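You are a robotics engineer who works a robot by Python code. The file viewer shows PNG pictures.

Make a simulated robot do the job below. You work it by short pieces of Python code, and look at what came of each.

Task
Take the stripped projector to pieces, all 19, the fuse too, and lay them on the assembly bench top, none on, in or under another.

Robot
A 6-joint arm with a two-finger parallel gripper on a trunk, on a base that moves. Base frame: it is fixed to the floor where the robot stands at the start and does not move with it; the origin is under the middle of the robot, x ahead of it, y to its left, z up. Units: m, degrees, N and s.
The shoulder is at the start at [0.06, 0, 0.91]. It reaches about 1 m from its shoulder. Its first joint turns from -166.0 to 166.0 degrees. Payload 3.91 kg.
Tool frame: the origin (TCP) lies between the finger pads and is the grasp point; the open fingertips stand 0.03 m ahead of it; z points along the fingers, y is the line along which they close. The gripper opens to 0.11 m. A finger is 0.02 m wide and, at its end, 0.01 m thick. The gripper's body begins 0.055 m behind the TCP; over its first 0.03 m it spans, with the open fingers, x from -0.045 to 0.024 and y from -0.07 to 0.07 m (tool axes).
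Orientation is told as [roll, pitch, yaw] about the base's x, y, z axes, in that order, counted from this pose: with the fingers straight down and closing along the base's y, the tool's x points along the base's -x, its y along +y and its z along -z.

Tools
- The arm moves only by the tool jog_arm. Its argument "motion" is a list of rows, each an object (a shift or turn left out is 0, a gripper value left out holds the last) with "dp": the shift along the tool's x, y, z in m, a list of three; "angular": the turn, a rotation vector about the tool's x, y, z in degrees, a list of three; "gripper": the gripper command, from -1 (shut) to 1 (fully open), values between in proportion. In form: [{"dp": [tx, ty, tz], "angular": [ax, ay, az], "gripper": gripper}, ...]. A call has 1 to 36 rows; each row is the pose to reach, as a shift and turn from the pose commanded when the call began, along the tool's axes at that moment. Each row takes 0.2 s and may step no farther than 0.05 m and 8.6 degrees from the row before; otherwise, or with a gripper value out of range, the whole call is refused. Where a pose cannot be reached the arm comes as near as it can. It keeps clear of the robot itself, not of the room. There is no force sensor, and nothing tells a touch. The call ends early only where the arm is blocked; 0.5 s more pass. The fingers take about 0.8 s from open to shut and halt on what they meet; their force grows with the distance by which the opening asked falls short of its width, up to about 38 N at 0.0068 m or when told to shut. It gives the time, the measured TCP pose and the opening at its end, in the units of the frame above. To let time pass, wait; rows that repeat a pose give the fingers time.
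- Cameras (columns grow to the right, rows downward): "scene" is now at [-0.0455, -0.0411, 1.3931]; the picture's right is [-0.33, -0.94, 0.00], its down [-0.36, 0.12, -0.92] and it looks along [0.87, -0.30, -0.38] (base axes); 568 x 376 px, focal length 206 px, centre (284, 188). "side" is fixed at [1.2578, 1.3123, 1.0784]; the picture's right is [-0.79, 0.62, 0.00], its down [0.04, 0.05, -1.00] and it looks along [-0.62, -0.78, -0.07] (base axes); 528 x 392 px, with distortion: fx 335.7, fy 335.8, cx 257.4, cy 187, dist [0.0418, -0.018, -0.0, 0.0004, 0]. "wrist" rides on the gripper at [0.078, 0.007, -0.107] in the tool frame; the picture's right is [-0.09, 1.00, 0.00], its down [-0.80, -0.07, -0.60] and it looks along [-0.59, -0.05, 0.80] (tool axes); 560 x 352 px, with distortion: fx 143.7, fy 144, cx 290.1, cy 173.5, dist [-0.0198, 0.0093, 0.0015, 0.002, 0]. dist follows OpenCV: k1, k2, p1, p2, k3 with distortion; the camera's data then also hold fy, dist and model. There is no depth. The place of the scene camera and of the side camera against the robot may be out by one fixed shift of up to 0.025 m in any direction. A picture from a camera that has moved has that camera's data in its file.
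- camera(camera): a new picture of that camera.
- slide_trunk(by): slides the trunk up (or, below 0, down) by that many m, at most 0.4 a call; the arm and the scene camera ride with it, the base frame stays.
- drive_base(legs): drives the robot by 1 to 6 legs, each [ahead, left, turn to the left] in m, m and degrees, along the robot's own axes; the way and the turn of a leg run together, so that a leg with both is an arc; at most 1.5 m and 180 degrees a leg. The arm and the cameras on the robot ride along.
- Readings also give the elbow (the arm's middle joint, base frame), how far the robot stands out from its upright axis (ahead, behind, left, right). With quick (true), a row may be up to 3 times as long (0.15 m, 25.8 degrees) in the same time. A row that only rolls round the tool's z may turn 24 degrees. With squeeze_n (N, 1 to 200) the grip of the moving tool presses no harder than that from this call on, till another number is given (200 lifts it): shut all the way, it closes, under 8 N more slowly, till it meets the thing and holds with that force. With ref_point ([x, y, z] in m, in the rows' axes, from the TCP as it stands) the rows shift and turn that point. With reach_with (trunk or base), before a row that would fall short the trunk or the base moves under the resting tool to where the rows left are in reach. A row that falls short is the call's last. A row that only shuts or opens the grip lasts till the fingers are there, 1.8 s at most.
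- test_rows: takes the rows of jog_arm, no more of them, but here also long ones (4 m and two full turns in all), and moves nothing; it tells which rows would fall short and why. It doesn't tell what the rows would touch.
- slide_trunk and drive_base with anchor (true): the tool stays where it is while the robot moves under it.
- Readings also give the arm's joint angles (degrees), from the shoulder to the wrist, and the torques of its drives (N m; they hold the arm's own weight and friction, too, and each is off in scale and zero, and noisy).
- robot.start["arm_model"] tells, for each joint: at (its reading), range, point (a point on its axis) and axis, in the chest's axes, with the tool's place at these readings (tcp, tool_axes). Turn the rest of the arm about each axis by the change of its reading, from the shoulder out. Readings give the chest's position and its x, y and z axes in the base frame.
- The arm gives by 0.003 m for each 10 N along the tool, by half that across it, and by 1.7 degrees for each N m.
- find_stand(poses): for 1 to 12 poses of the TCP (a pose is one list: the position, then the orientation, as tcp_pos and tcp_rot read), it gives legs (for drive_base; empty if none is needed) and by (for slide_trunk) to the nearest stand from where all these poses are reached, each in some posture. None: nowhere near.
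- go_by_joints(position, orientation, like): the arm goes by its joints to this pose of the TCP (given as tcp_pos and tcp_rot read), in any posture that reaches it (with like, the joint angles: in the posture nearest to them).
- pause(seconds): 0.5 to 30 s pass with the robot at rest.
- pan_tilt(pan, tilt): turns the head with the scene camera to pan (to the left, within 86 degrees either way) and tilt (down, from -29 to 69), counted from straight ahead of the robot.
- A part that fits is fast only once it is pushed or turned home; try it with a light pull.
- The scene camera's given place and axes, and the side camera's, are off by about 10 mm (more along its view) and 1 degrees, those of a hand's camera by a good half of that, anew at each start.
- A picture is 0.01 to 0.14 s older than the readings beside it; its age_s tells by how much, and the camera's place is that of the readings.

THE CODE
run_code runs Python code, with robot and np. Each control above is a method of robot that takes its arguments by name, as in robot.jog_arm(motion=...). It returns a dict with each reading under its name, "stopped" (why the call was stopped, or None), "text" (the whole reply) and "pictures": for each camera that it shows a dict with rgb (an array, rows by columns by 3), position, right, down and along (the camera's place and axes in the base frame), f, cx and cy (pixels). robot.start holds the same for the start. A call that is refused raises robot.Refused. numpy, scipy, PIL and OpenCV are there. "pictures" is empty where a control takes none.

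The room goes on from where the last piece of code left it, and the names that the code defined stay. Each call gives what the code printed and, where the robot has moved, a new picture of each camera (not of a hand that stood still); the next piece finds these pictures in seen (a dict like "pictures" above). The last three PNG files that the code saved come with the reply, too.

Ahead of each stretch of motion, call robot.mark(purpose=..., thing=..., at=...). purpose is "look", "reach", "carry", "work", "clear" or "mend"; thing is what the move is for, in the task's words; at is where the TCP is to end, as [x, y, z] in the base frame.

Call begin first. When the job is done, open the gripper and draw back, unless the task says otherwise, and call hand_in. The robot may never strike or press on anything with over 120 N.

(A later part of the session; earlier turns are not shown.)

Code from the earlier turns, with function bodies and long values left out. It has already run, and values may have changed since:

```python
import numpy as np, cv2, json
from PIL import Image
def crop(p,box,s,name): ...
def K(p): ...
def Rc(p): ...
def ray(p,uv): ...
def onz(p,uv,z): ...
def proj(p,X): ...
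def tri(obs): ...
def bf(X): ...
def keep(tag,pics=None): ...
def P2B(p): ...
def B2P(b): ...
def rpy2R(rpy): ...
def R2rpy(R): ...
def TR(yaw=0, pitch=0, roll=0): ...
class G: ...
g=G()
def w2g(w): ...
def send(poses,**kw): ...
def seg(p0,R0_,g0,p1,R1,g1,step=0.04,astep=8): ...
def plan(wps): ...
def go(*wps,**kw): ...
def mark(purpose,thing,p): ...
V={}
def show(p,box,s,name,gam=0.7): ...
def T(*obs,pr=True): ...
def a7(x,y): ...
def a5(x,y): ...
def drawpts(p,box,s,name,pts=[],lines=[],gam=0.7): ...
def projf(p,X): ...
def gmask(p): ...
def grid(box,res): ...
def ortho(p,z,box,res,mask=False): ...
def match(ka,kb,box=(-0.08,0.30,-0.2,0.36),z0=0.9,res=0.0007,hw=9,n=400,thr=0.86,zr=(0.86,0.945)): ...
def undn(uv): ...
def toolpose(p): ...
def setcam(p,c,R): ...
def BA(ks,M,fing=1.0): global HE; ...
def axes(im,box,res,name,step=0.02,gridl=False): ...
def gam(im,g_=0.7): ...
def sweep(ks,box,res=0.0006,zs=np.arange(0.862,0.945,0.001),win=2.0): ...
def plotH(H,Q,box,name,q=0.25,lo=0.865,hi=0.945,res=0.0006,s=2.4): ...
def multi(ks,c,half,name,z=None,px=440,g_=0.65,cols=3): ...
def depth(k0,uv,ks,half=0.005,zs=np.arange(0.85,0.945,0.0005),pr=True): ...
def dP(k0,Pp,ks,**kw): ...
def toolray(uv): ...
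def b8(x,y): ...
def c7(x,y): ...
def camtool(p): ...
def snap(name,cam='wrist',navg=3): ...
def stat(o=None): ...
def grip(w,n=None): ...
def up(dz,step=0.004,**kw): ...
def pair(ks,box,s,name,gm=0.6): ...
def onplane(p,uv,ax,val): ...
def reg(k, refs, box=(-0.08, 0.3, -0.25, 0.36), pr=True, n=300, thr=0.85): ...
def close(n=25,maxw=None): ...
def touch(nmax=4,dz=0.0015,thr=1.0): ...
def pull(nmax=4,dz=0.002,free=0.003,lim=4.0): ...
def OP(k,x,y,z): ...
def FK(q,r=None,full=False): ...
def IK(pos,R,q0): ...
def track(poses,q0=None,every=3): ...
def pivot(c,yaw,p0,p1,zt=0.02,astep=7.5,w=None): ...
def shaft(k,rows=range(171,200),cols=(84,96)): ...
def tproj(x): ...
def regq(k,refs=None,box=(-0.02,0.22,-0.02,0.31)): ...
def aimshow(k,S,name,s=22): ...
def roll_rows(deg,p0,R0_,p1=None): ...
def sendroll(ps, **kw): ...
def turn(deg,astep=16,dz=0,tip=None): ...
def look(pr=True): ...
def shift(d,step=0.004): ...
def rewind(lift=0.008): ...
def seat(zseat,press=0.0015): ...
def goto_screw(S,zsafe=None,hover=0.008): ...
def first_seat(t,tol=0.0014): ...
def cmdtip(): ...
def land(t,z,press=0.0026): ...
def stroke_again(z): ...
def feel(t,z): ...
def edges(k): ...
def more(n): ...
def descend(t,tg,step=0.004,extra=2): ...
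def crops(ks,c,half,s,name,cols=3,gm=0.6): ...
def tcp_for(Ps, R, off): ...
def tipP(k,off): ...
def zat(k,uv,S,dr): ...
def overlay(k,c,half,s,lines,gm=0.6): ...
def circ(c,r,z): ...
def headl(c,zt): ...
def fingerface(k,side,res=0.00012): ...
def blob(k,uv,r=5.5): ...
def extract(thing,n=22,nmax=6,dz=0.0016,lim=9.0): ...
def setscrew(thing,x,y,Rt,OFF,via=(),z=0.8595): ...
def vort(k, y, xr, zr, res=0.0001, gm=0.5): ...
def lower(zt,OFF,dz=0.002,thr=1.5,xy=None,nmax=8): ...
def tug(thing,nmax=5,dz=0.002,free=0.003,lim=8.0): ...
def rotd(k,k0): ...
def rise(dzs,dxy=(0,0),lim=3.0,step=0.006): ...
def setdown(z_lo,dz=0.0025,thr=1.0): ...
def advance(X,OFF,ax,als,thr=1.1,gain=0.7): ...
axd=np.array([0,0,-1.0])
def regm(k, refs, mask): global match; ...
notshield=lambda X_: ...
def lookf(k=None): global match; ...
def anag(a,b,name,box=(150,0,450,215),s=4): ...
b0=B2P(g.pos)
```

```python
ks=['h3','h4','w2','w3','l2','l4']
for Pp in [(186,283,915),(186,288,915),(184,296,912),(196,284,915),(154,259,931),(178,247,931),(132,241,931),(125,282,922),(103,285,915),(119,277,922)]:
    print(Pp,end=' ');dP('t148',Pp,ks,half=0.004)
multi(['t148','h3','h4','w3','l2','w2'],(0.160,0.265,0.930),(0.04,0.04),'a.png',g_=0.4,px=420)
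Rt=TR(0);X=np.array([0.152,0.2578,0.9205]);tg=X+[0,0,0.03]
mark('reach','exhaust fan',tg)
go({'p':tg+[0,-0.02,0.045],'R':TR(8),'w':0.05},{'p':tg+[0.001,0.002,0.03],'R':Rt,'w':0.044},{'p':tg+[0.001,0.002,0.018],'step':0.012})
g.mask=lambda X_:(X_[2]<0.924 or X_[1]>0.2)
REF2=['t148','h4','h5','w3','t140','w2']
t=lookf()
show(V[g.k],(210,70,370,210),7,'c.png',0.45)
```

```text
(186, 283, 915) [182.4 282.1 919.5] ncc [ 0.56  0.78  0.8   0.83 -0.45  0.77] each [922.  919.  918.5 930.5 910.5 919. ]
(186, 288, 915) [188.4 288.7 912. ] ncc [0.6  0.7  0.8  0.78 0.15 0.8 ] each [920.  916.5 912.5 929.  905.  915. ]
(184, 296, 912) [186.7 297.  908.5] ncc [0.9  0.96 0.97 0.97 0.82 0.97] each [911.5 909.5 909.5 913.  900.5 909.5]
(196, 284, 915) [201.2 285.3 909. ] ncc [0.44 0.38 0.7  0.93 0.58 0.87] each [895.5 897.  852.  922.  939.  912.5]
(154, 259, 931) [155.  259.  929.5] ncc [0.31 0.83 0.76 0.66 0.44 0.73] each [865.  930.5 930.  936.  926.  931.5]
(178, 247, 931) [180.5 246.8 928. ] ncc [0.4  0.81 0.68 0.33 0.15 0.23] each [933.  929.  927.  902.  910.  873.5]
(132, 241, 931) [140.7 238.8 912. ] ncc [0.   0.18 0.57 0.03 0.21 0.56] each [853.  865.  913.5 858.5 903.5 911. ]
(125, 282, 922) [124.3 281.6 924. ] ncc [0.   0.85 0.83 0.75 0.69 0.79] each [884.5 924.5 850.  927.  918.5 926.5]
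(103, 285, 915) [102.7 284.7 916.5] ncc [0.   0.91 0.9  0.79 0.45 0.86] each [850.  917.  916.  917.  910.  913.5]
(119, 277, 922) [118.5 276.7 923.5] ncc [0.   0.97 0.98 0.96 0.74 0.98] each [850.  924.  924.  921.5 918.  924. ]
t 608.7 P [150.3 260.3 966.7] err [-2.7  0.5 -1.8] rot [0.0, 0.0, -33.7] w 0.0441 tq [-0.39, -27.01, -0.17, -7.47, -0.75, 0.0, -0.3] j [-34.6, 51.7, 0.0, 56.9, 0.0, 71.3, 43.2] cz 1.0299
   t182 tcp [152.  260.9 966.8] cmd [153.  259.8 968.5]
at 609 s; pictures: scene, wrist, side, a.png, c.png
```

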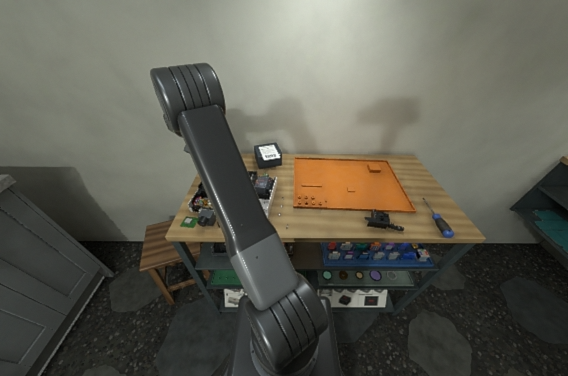

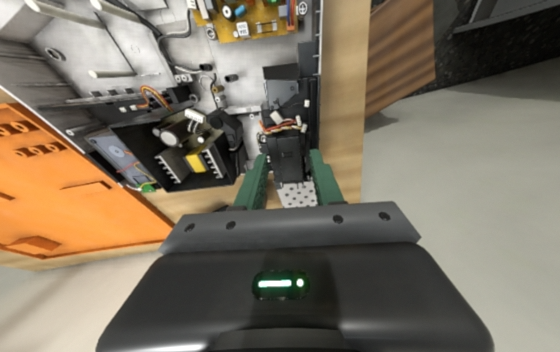

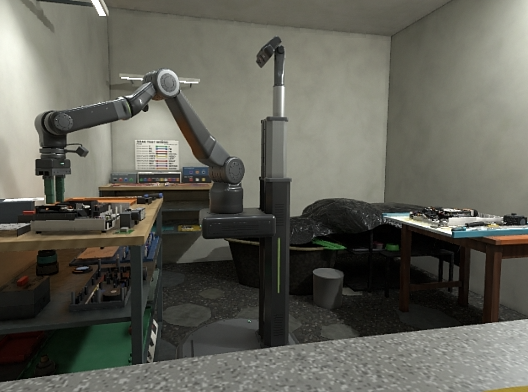

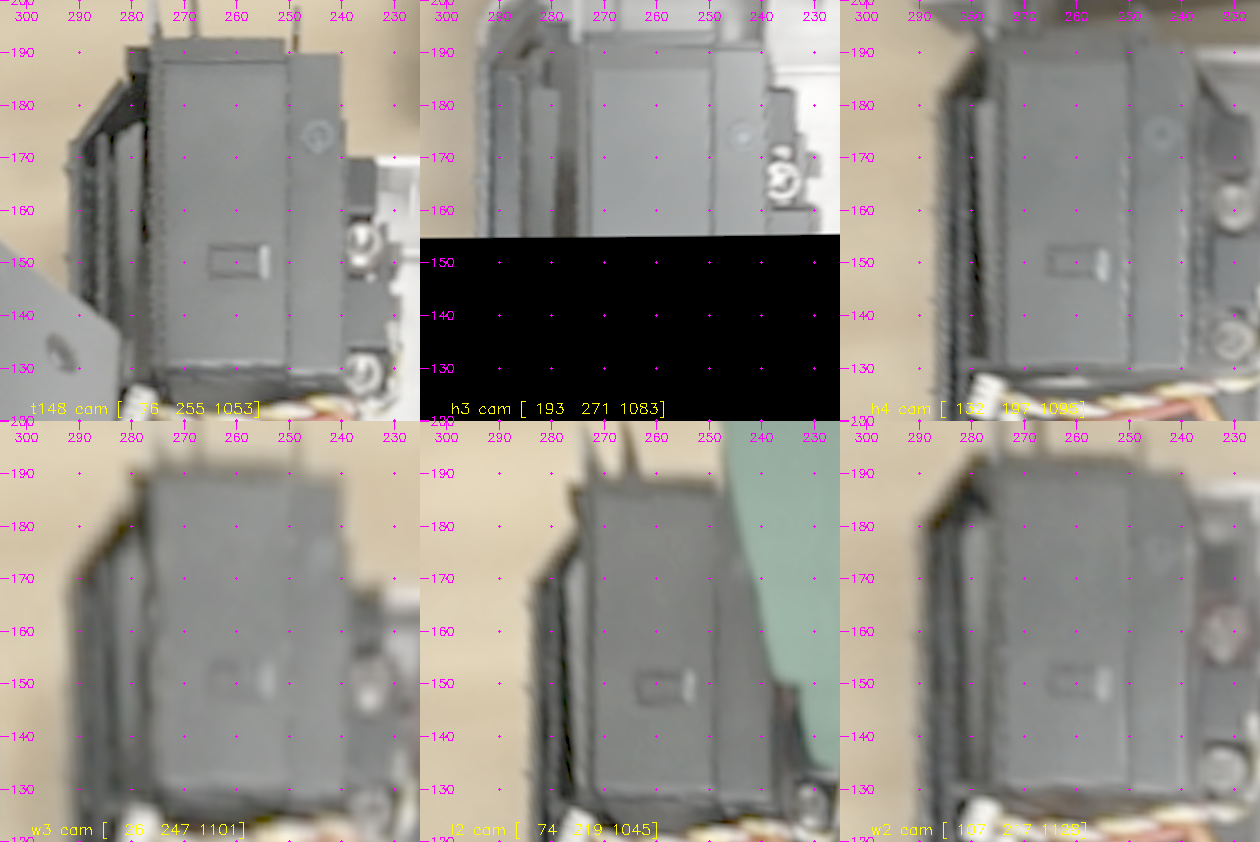

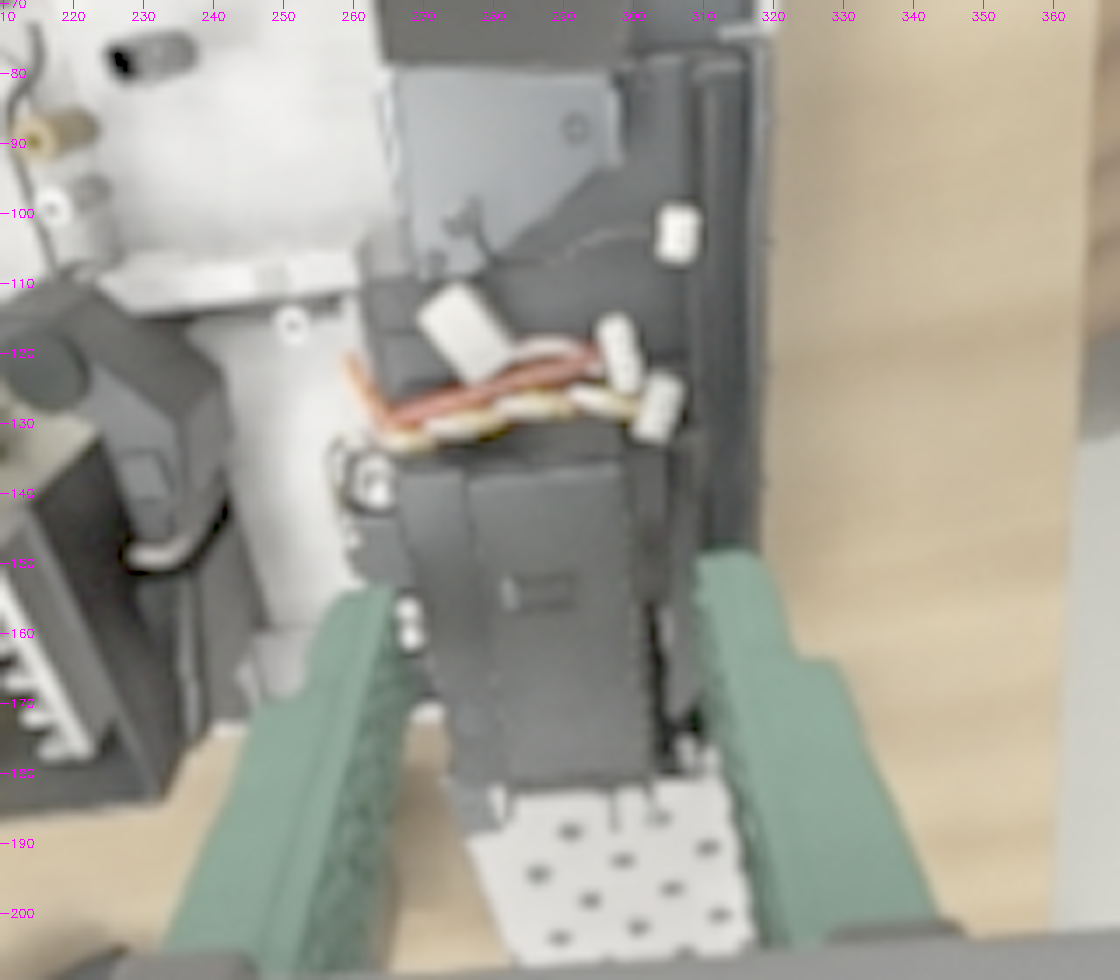

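```python
import inspect
print(stat())
print(list(V.keys())[-30:])
```

```text
t 608.7 P [150.3 260.3 966.7] err [-2.7  0.5 -1.8] rot [0.0, 0.0, -33.7] w 0.0441 tq [-0.39, -27.01, -0.17, -7.47, -0.75, 0.0, -0.3] j [-34.6, 51.7, 0.0, 56.9, 0.0, 71.3, 43.2] cz 1.0299
None
['t164', 't165', 'h6', 'h7', 'h8', 't166', 't167', 't168', 't169', 't170', 'i1', 'i2', 't171', 't172', 't173', 't174', 't175', 'i3', 'i4', 'i5', 't176', 't177', 't178', 't179', 't180', 'j1', 'j2', 'j3', 't181', 't182']
at 609 s; pictures: none, as the robot has not moved
```

```python
show('t182',name='a.png') if False else None
Image.fromarray(cv2.resize(gam(V['t182']['rgb'],0.6),None,fx=2.5,fy=2.5,interpolation=cv2.INTER_CUBIC)).save('a.png')
multi(['t182','t181','j3','j2','t148','h4'],(0.13,0.255,0.915),(0.08,0.06),'b.png')
```

```text
at 609 s; pictures: a.png, b.png
```

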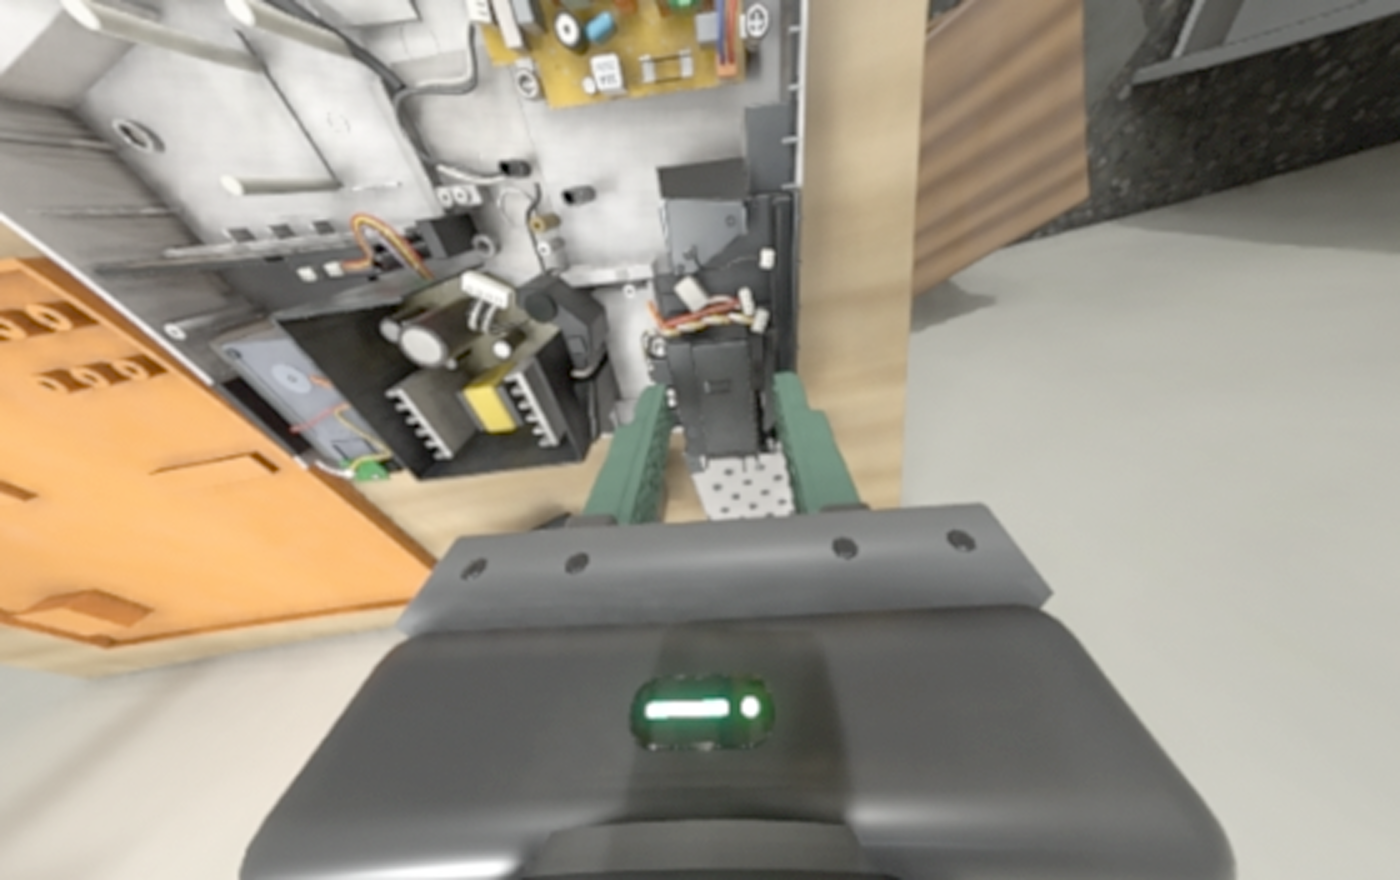

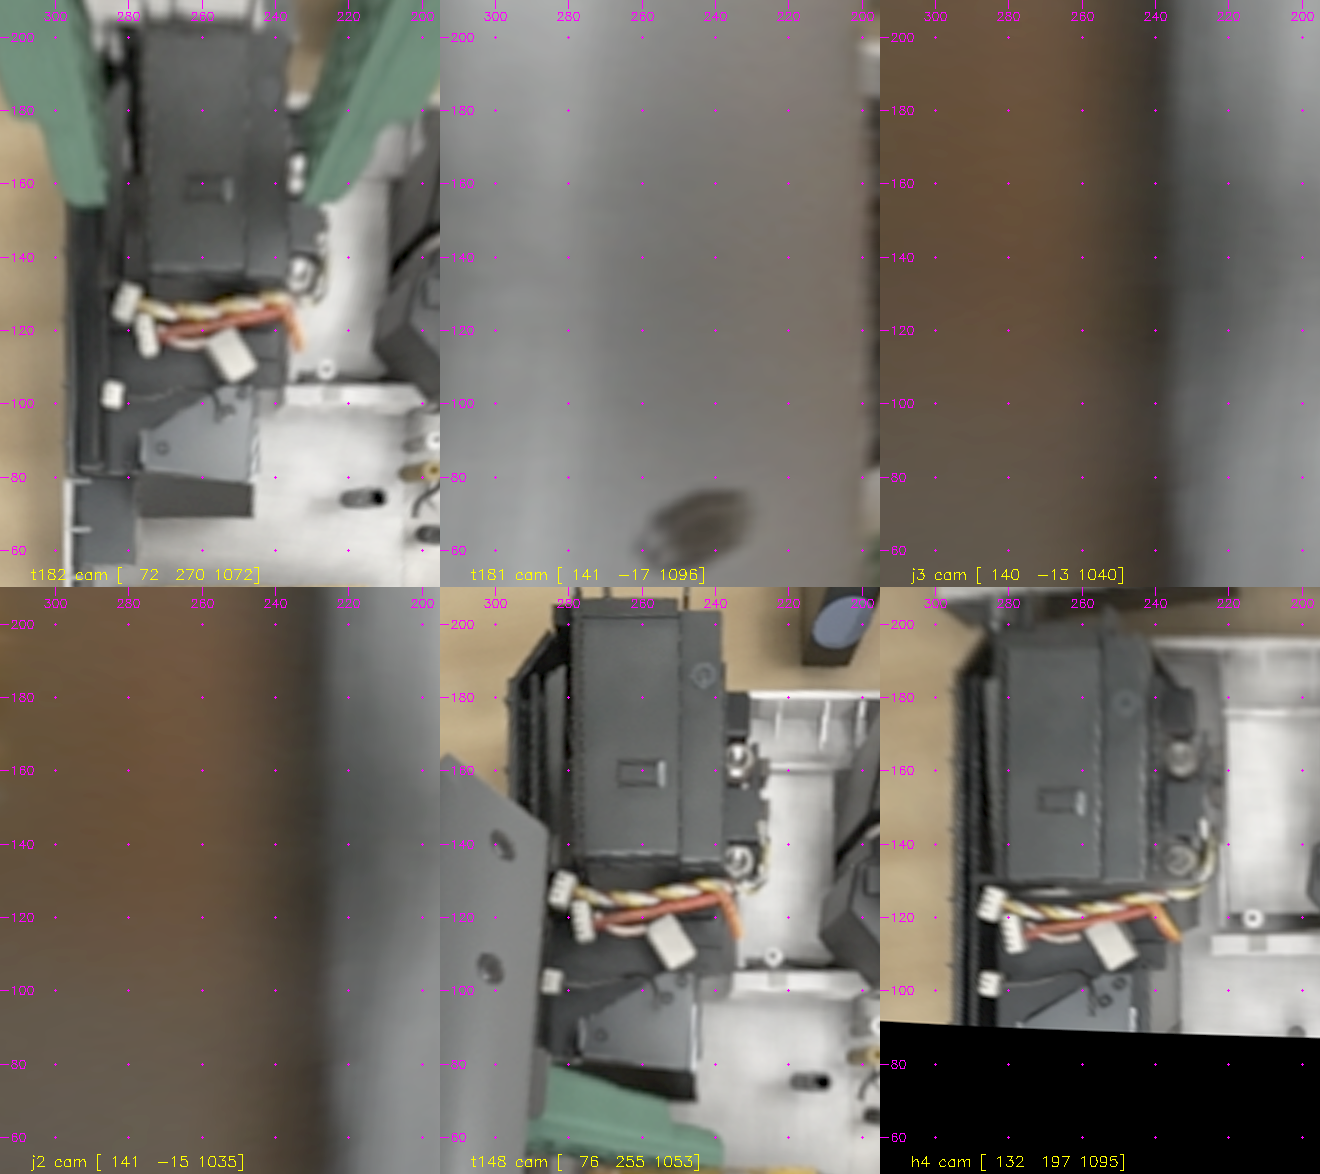

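```python
OFF=(0,0,0.030);X=np.array([0.152,0.2578,0.9205])
mark('reach','exhaust fan',X+[0,0,0.030])
shift([0,-0.0028,-0.003],step=0.004);lookf()
ok=advance(X,OFF,axd,[-0.008,-0.003,0.0])
print(ok)
show(V[g.k],(200,60,380,210),6,'a.png')
```

```text
t 609.4 P [151.2 257.  964.6] err [-1.8  0.  -0.9] rot [0.0, 0.0, -33.7] w 0.0441 tq [-0.65, -26.64, 0.01, -7.47, -0.75, -0.11, -0.3] j [-34.3, 51.7, 0.0, 57.5, 0.0, 70.8, 42.9] cz 1.0299
   t183 tcp [152.5 257.1 964.1] cmd [153.  257.  965.5]
t 610.3 P [150.8 257.2 958.5] err [-1.9 -0.3 -1.4] rot [0.0, 0.0, -33.7] w 0.0441 tq [-0.45, -26.37, -0.3, -7.56, -0.82, 0.01, -0.27] j [-34.3, 52.0, 0.0, 57.8, 0.0, 70.1, 42.9] cz 1.0299
   t184 tcp [152.6 256.9 958.3] cmd [152.7 257.5 959.9]
   lat [ 0.5 -0.9  0. ] along -7.8
t 611.0 P [150.7 258.  953.6] err [-1.6 -0.1 -1.5] rot [0.0, 0.0, -33.7] w 0.0441 tq [-0.81, -26.41, -0.13, -7.22, -0.79, -0.11, -0.27] j [-34.4, 52.4, 0.0, 57.9, 0.0, 69.6, 42.9] cz 1.0299
   t185 tcp [152.4 257.9 953.5] cmd [152.3 258.2 955.1]
   lat [0.4 0.1 0. ] along -3.0
t 611.6 P [150.5 258.1 952. ] err [-1.6  0.  -0.2] rot [0.0, 0.0, -33.7] w 0.0441 tq [-0.64, -26.15, -0.05, -7.21, -0.77, -0.09, -0.26] j [-34.4, 52.6, 0.0, 58.1, 0.0, 69.3, 42.9] cz 1.0299
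   t186 tcp [152.3 257.7 951.1] cmd [152.1 258.1 952.2]
   lat [ 0.3 -0.1  0. ] along -0.6
True
at 612 s; pictures: scene, wrist, side, a.png
```

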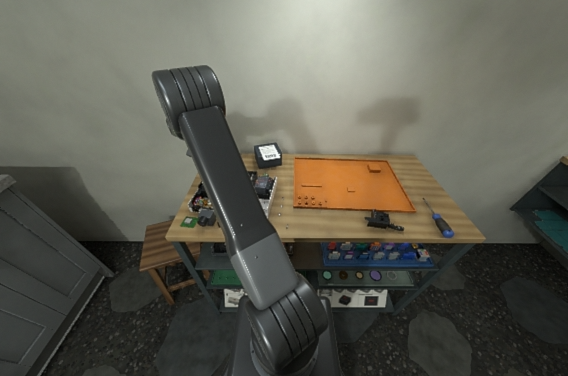

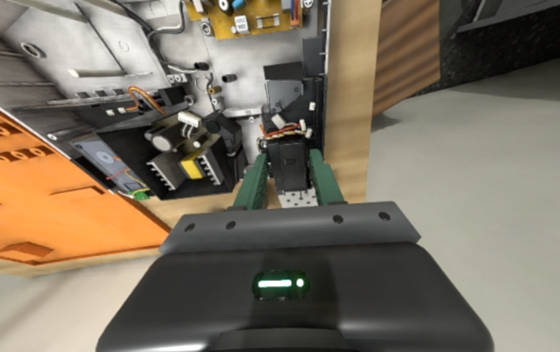

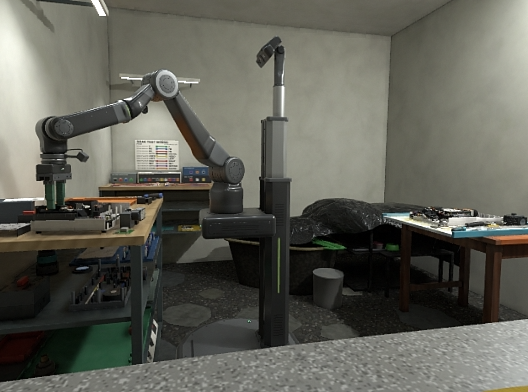

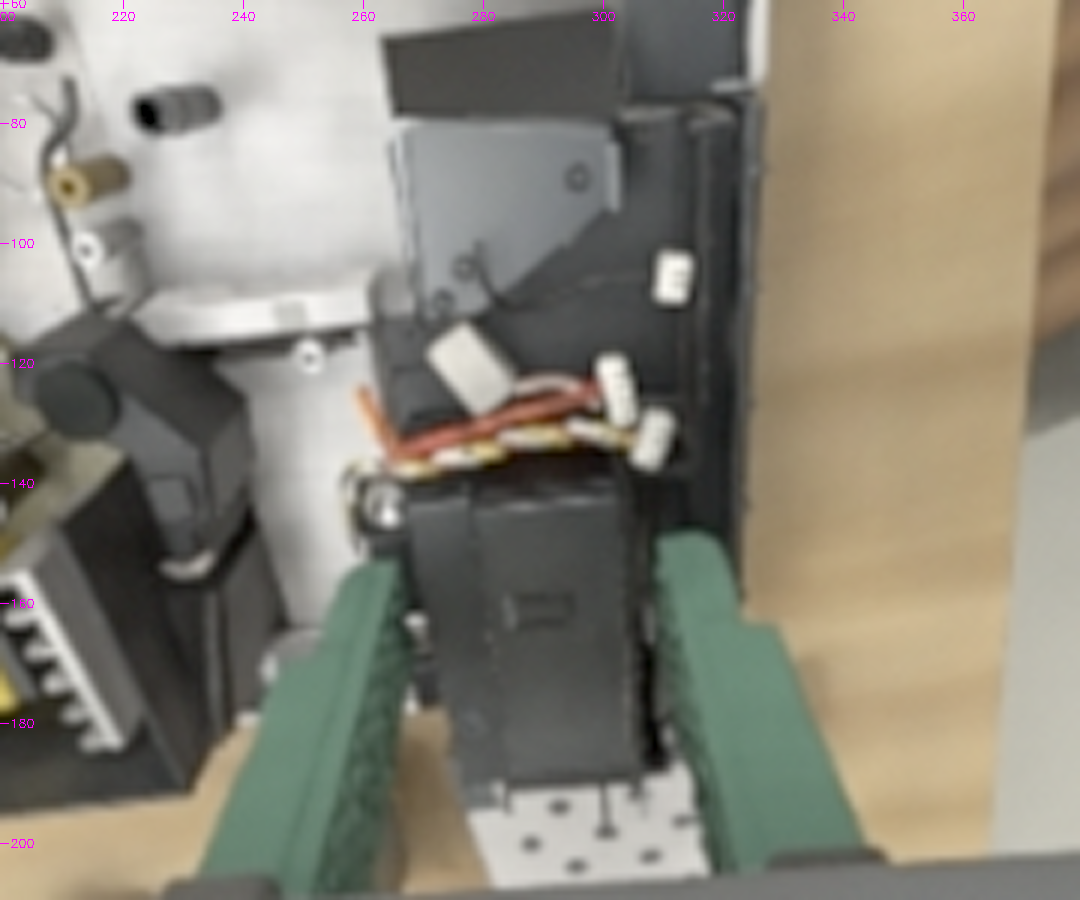

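```python
close(32);snap('k1');snap('k1s','side')
ok=tug('exhaust fan',nmax=4,dz=0.0016,lim=5.5);print(ok)
snap('k2');snap('k2s','side');anag('k1','k2','a.png')
```

```text
t 612.4 P [150.5 257.6 951.9] err [-1.6 -0.5 -0.3] rot [-0.1, 0.1, -33.7] w 0.036 tq [-0.61, -26.91, -0.22, -7.51, -0.69, -0.05, -0.33] j [-34.4, 52.6, 0.0, 58.0, 0.0, 69.4, 42.9] cz 1.0299
t 612.8 P [150.5 257.6 951.9] err [-1.6 -0.5 -1.9] rot [-0.1, 0.1, -33.7] w 0.0358 tq [-0.77, -28.02, 0.0, -7.69, -0.85, -0.06, -0.28] j [-34.4, 52.6, 0.0, 58.0, 0.0, 69.4, 42.9] cz 1.0299
t 613.4 P [150.1 258.4 954.8] err [-2.   0.3 -0.6] rot [-0.2, 0.0, -33.7] w 0.0358 tq [-1.41, -26.38, 0.12, -8.06, -0.73, -0.03, -0.24] j [-34.5, 52.5, 0.0, 57.7, -0.1, 69.9, 43.0] cz 1.03
t 614.0 P [150.6 258.1 955.6] err [-1.4 -0.  -1.4] rot [-0.1, 0.0, -33.7] w 0.0358 tq [-0.76, -27.17, -0.21, -7.44, -0.8, -0.02, -0.23] j [-34.4, 52.4, 0.0, 57.5, 0.0, 70.2, 42.9] cz 1.0299
True
at 614 s; pictures: scene, wrist, side, a.png
```

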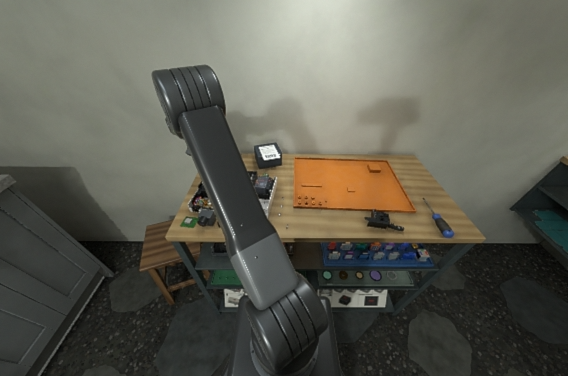

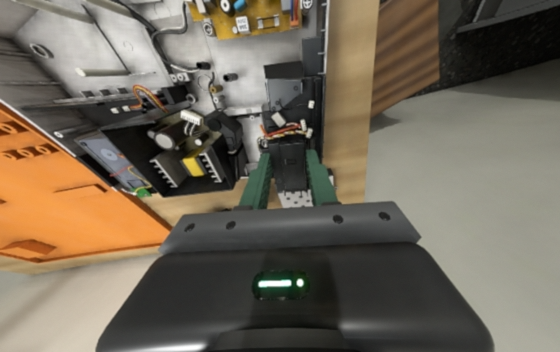

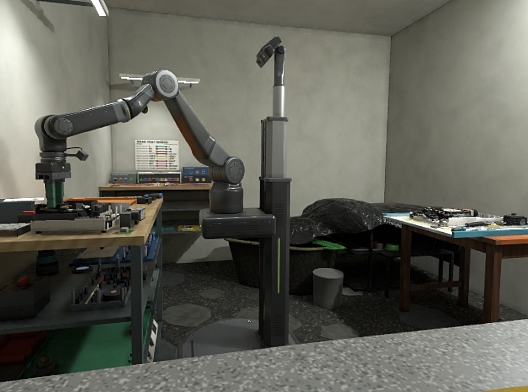

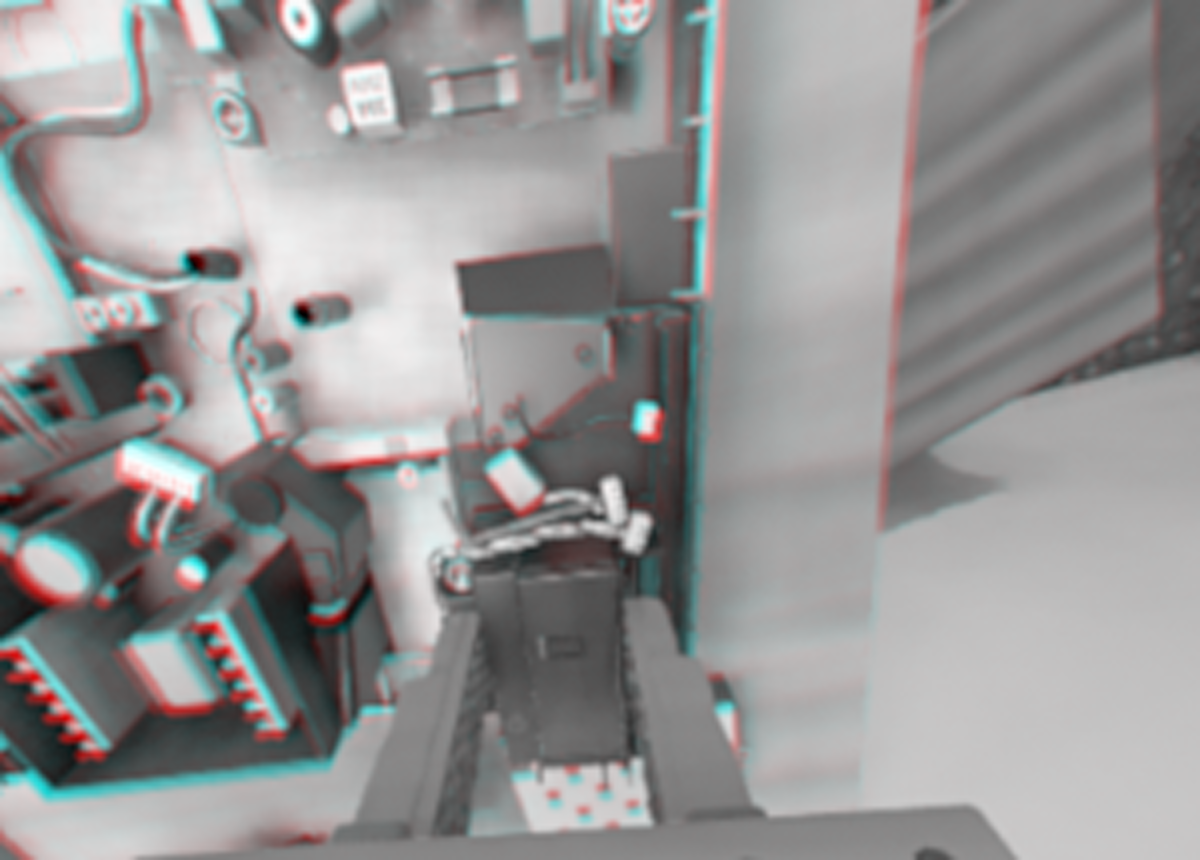

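```python
print(rise([0.003,0.004],lim=2.5))
snap('k3');snap('k3s','side');anag('k1','k3','a.png',box=(220,60,350,205),s=8)
pair(['k1','k2','k3'],(240,110,330,200),5,'b.png')
pair(['k1s','k3s'],(0,170,130,250),5,'c.png')
```

```text
t 614.4 P [152.1 257.3 958.9] err [ 0.1 -0.8 -1.1] rot [-0.2, 0.0, -33.7] w 0.0358 tq [-0.9, -26.96, 0.08, -7.92, -0.86, 0.04, -0.2] j [-34.4, 52.2, 0.0, 57.4, 0.0, 70.5, 42.9] cz 1.0299
t 615.1 P [150.6 256.6 962.8] err [-1.4 -1.4 -1.2] rot [-0.2, 0.0, -33.7] w 0.0358 tq [-0.55, -26.94, 0.22, -7.86, -0.83, 0.04, -0.24] j [-34.4, 51.9, 0.0, 57.2, 0.0, 71.0, 42.9] cz 1.0299
True
at 615 s; pictures: scene, wrist, side, a.png, b.png, c.png
```

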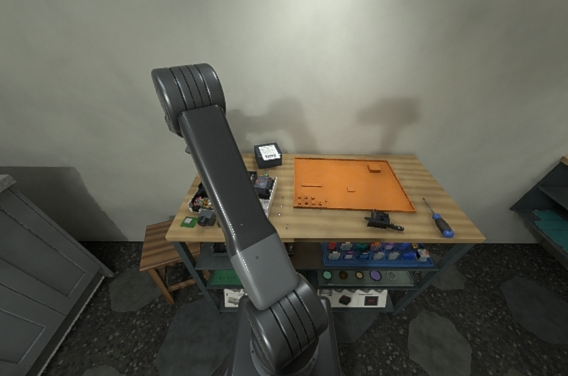

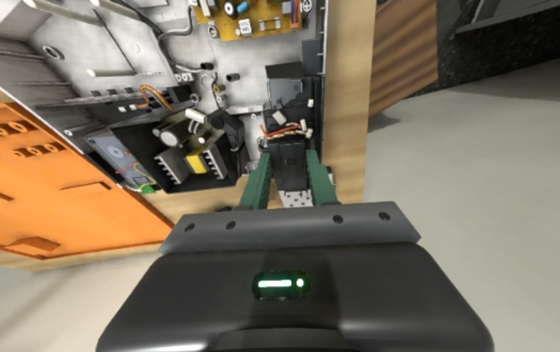

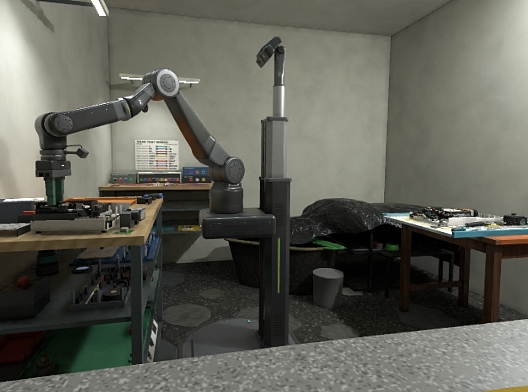

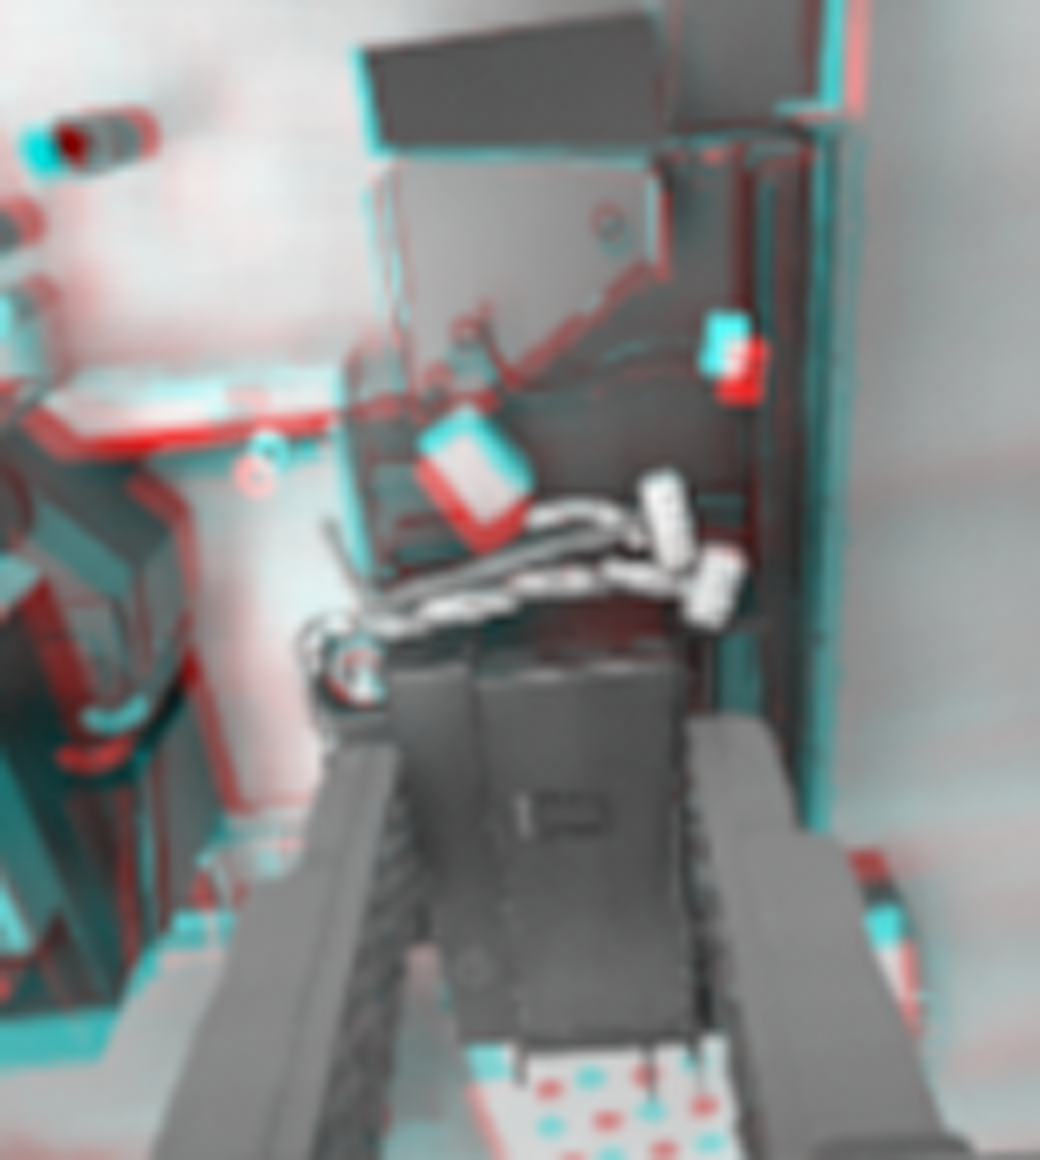

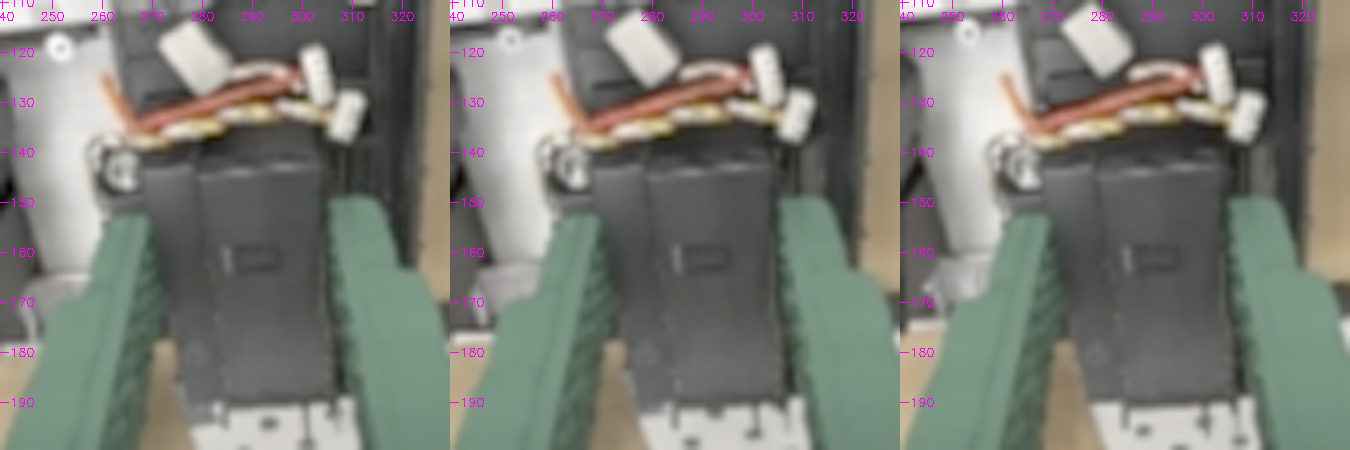

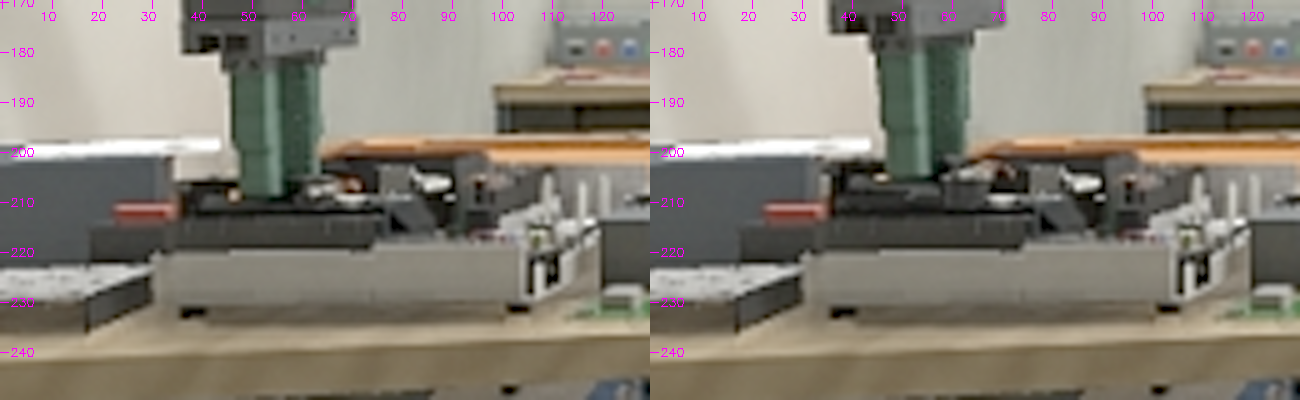

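```python
pair(['k1','k2','k3'],(252,130,280,160),16,'a.png')
crops(['t148','h4','h5','w3','t140','w2'],(0.150,0.238,0.910),35,6,'b.png')
```

```text
at 615 s; pictures: a.png, b.png
```

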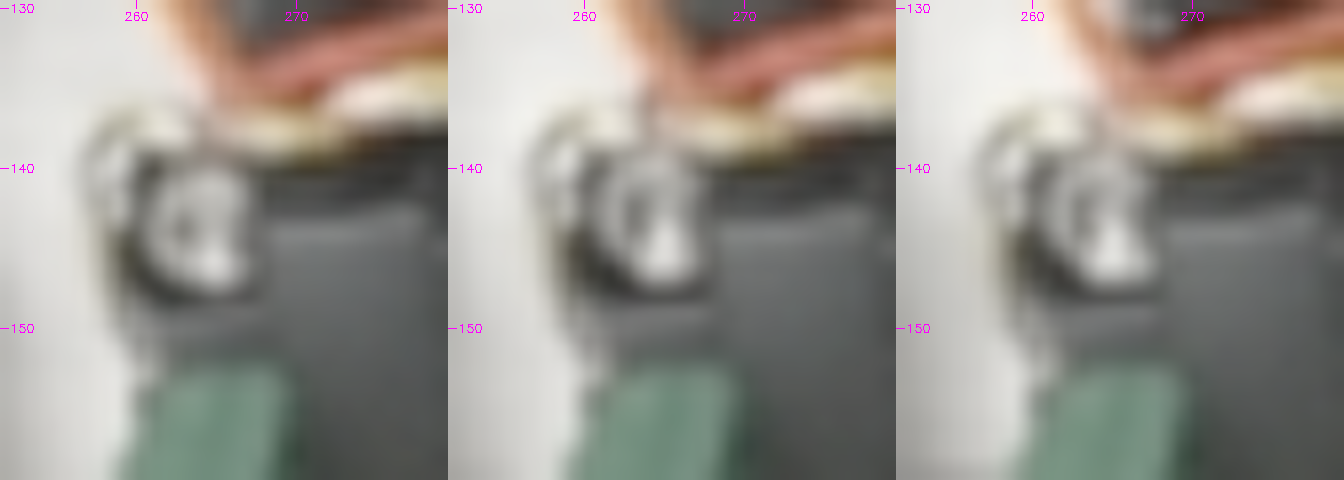

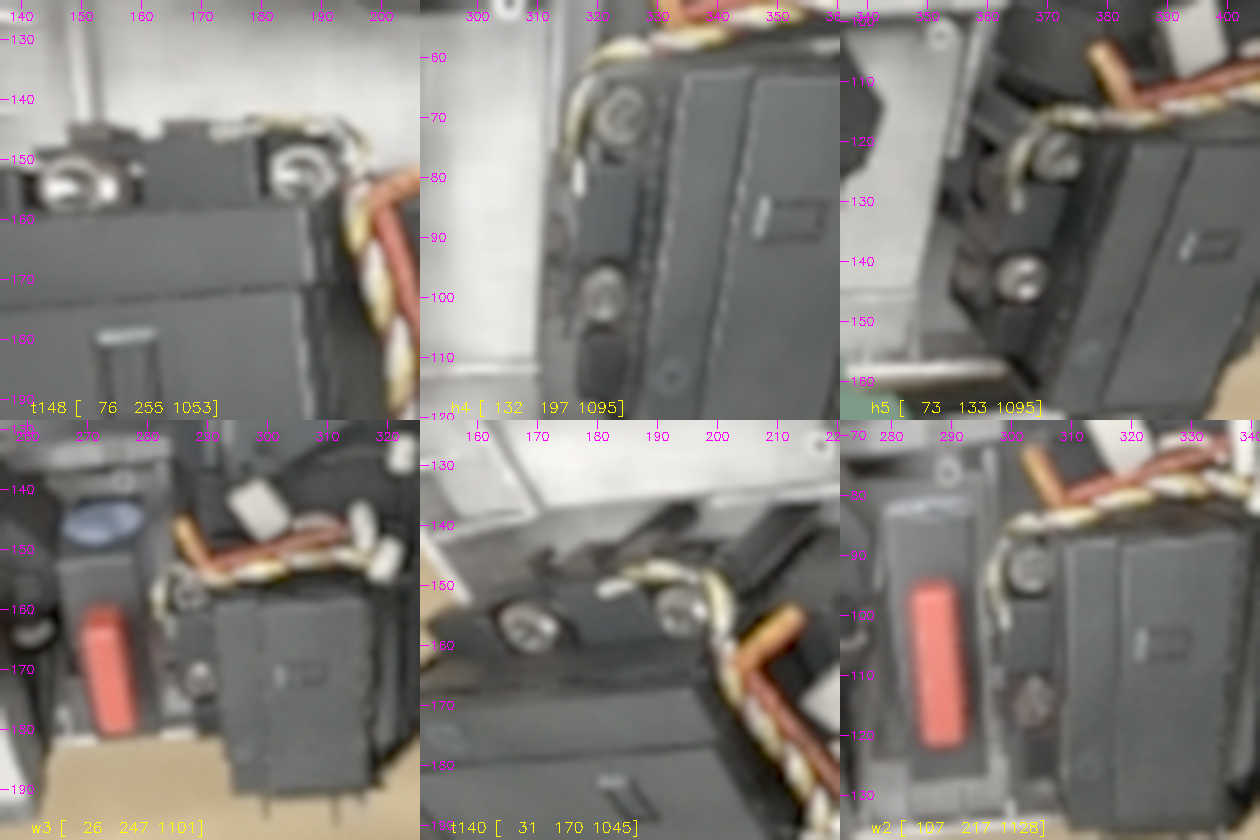

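```python
mark('carry','exhaust fan',(0.250,0.090,0.945))
q0=g.r['joint torques'][1]
go({'p':B2P(g.pos)+[0.0,0,0.008],'step':0.004},{'p':B2P(g.pos)+[0.0,0,0.024],'step':0.008})
print(q0-g.r['joint torques'][1])
if q0-g.r['joint torques'][1]<2.5:
    go({'p':B2P(g.pos)+[0.0,0,0.016],'step':0.008},{'p':B2P(g.pos)+[0.0,0,0.052],'step':0.012})
snap('k4');snap('k4s','side',5)
show(V['k4'],(200,40,380,210),6,'a.png');show(V['k4s'],(0,150,130,250),9,'b.png')
```

```text
t 617.6 P [151.7 254.9 985.5] err [-0.4 -3.2 -2.5] rot [-0.1, 0.0, -33.7] w 0.0 tq [-1.16, -26.32, 0.0, -7.67, -0.87, 0.04, -0.21] j [-34.3, 50.4, 0.0, 56.1, 0.0, 73.4, 42.8] cz 1.0299
-0.620000000000001
t 619.1 P [ 152.7  257.2 1040.6] err [ 0.6 -0.9  0.6] rot [-0.1, 0.0, -33.7] w 0.0 tq [-0.89, -25.22, -0.35, -8.13, -0.85, 0.09, -0.24] j [-34.3, 47.8, 0.0, 52.0, 0.0, 80.2, 42.8] cz 1.0299
at 619 s; pictures: scene, wrist, side, a.png, b.png
```

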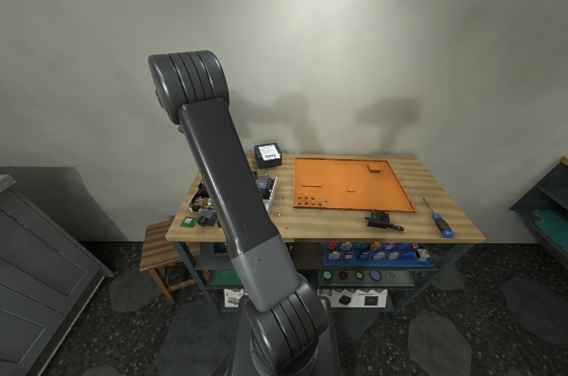

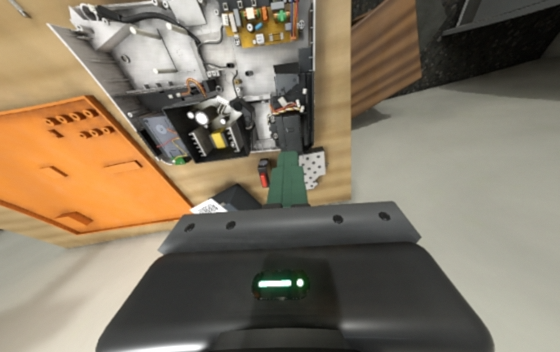

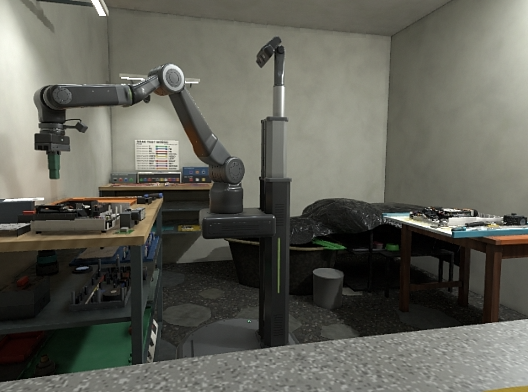

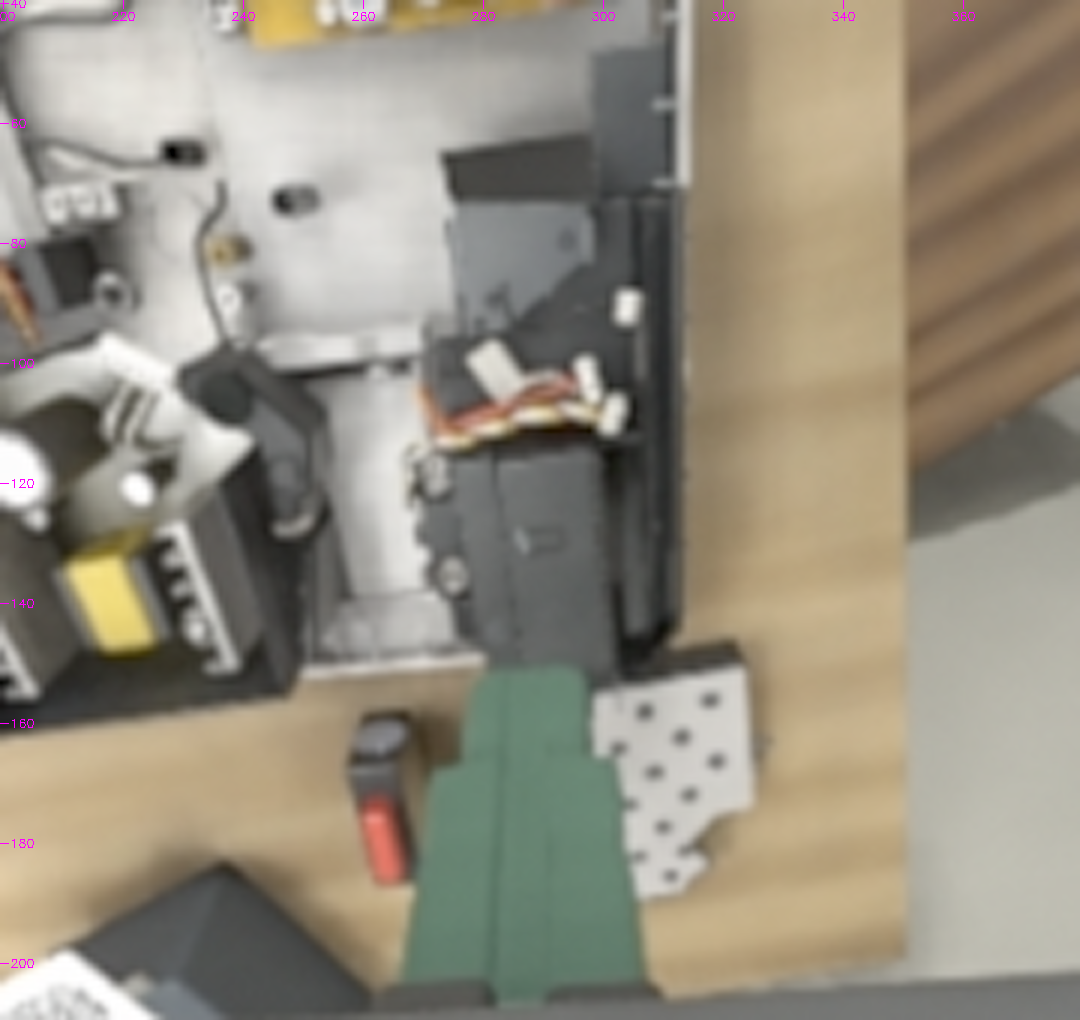

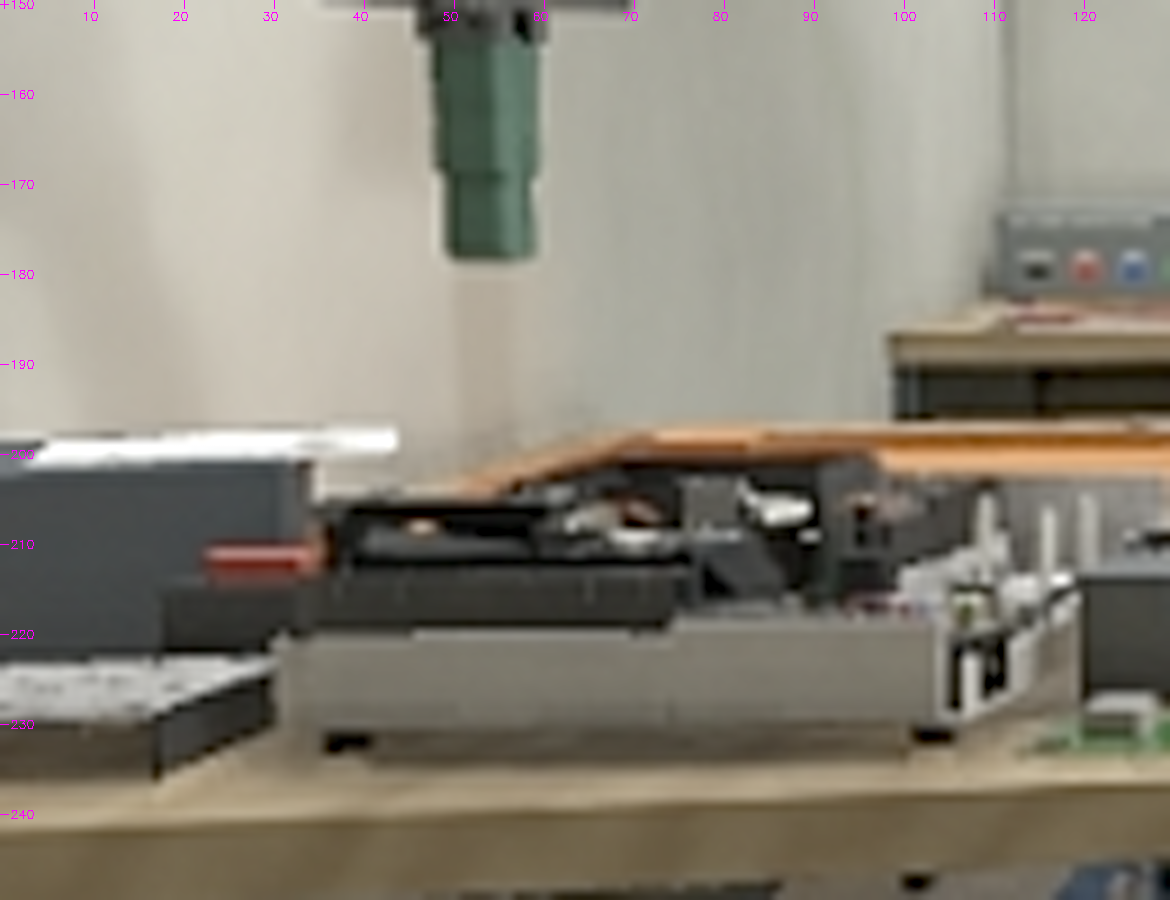

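```python
mark('mend','exhaust fan',(0.152,0.258,0.96))
t=lookf('k5');print(t, B2P(camtool(V['k5'])[0]))
pair(['k1s','k3s','k4s'],(20,190,125,245),4,'c.png')
multi(['k5','t182','t148','h4','w3','w2'],(0.15,0.258,0.922),(0.06,0.05),'a.png',g_=0.45)
multi(['k5','t182','w3'],(0.16,0.22,0.865),(0.16,0.12),'b.png',g_=0.65)
```

```text
k5 tcp [ 154.   257.  1039.9] cmd [ 152.1  258.1 1040. ]
[0.154  0.257  1.0399] [0.154  0.257  1.0399]
at 619 s; pictures: c.png, a.png, b.png
```

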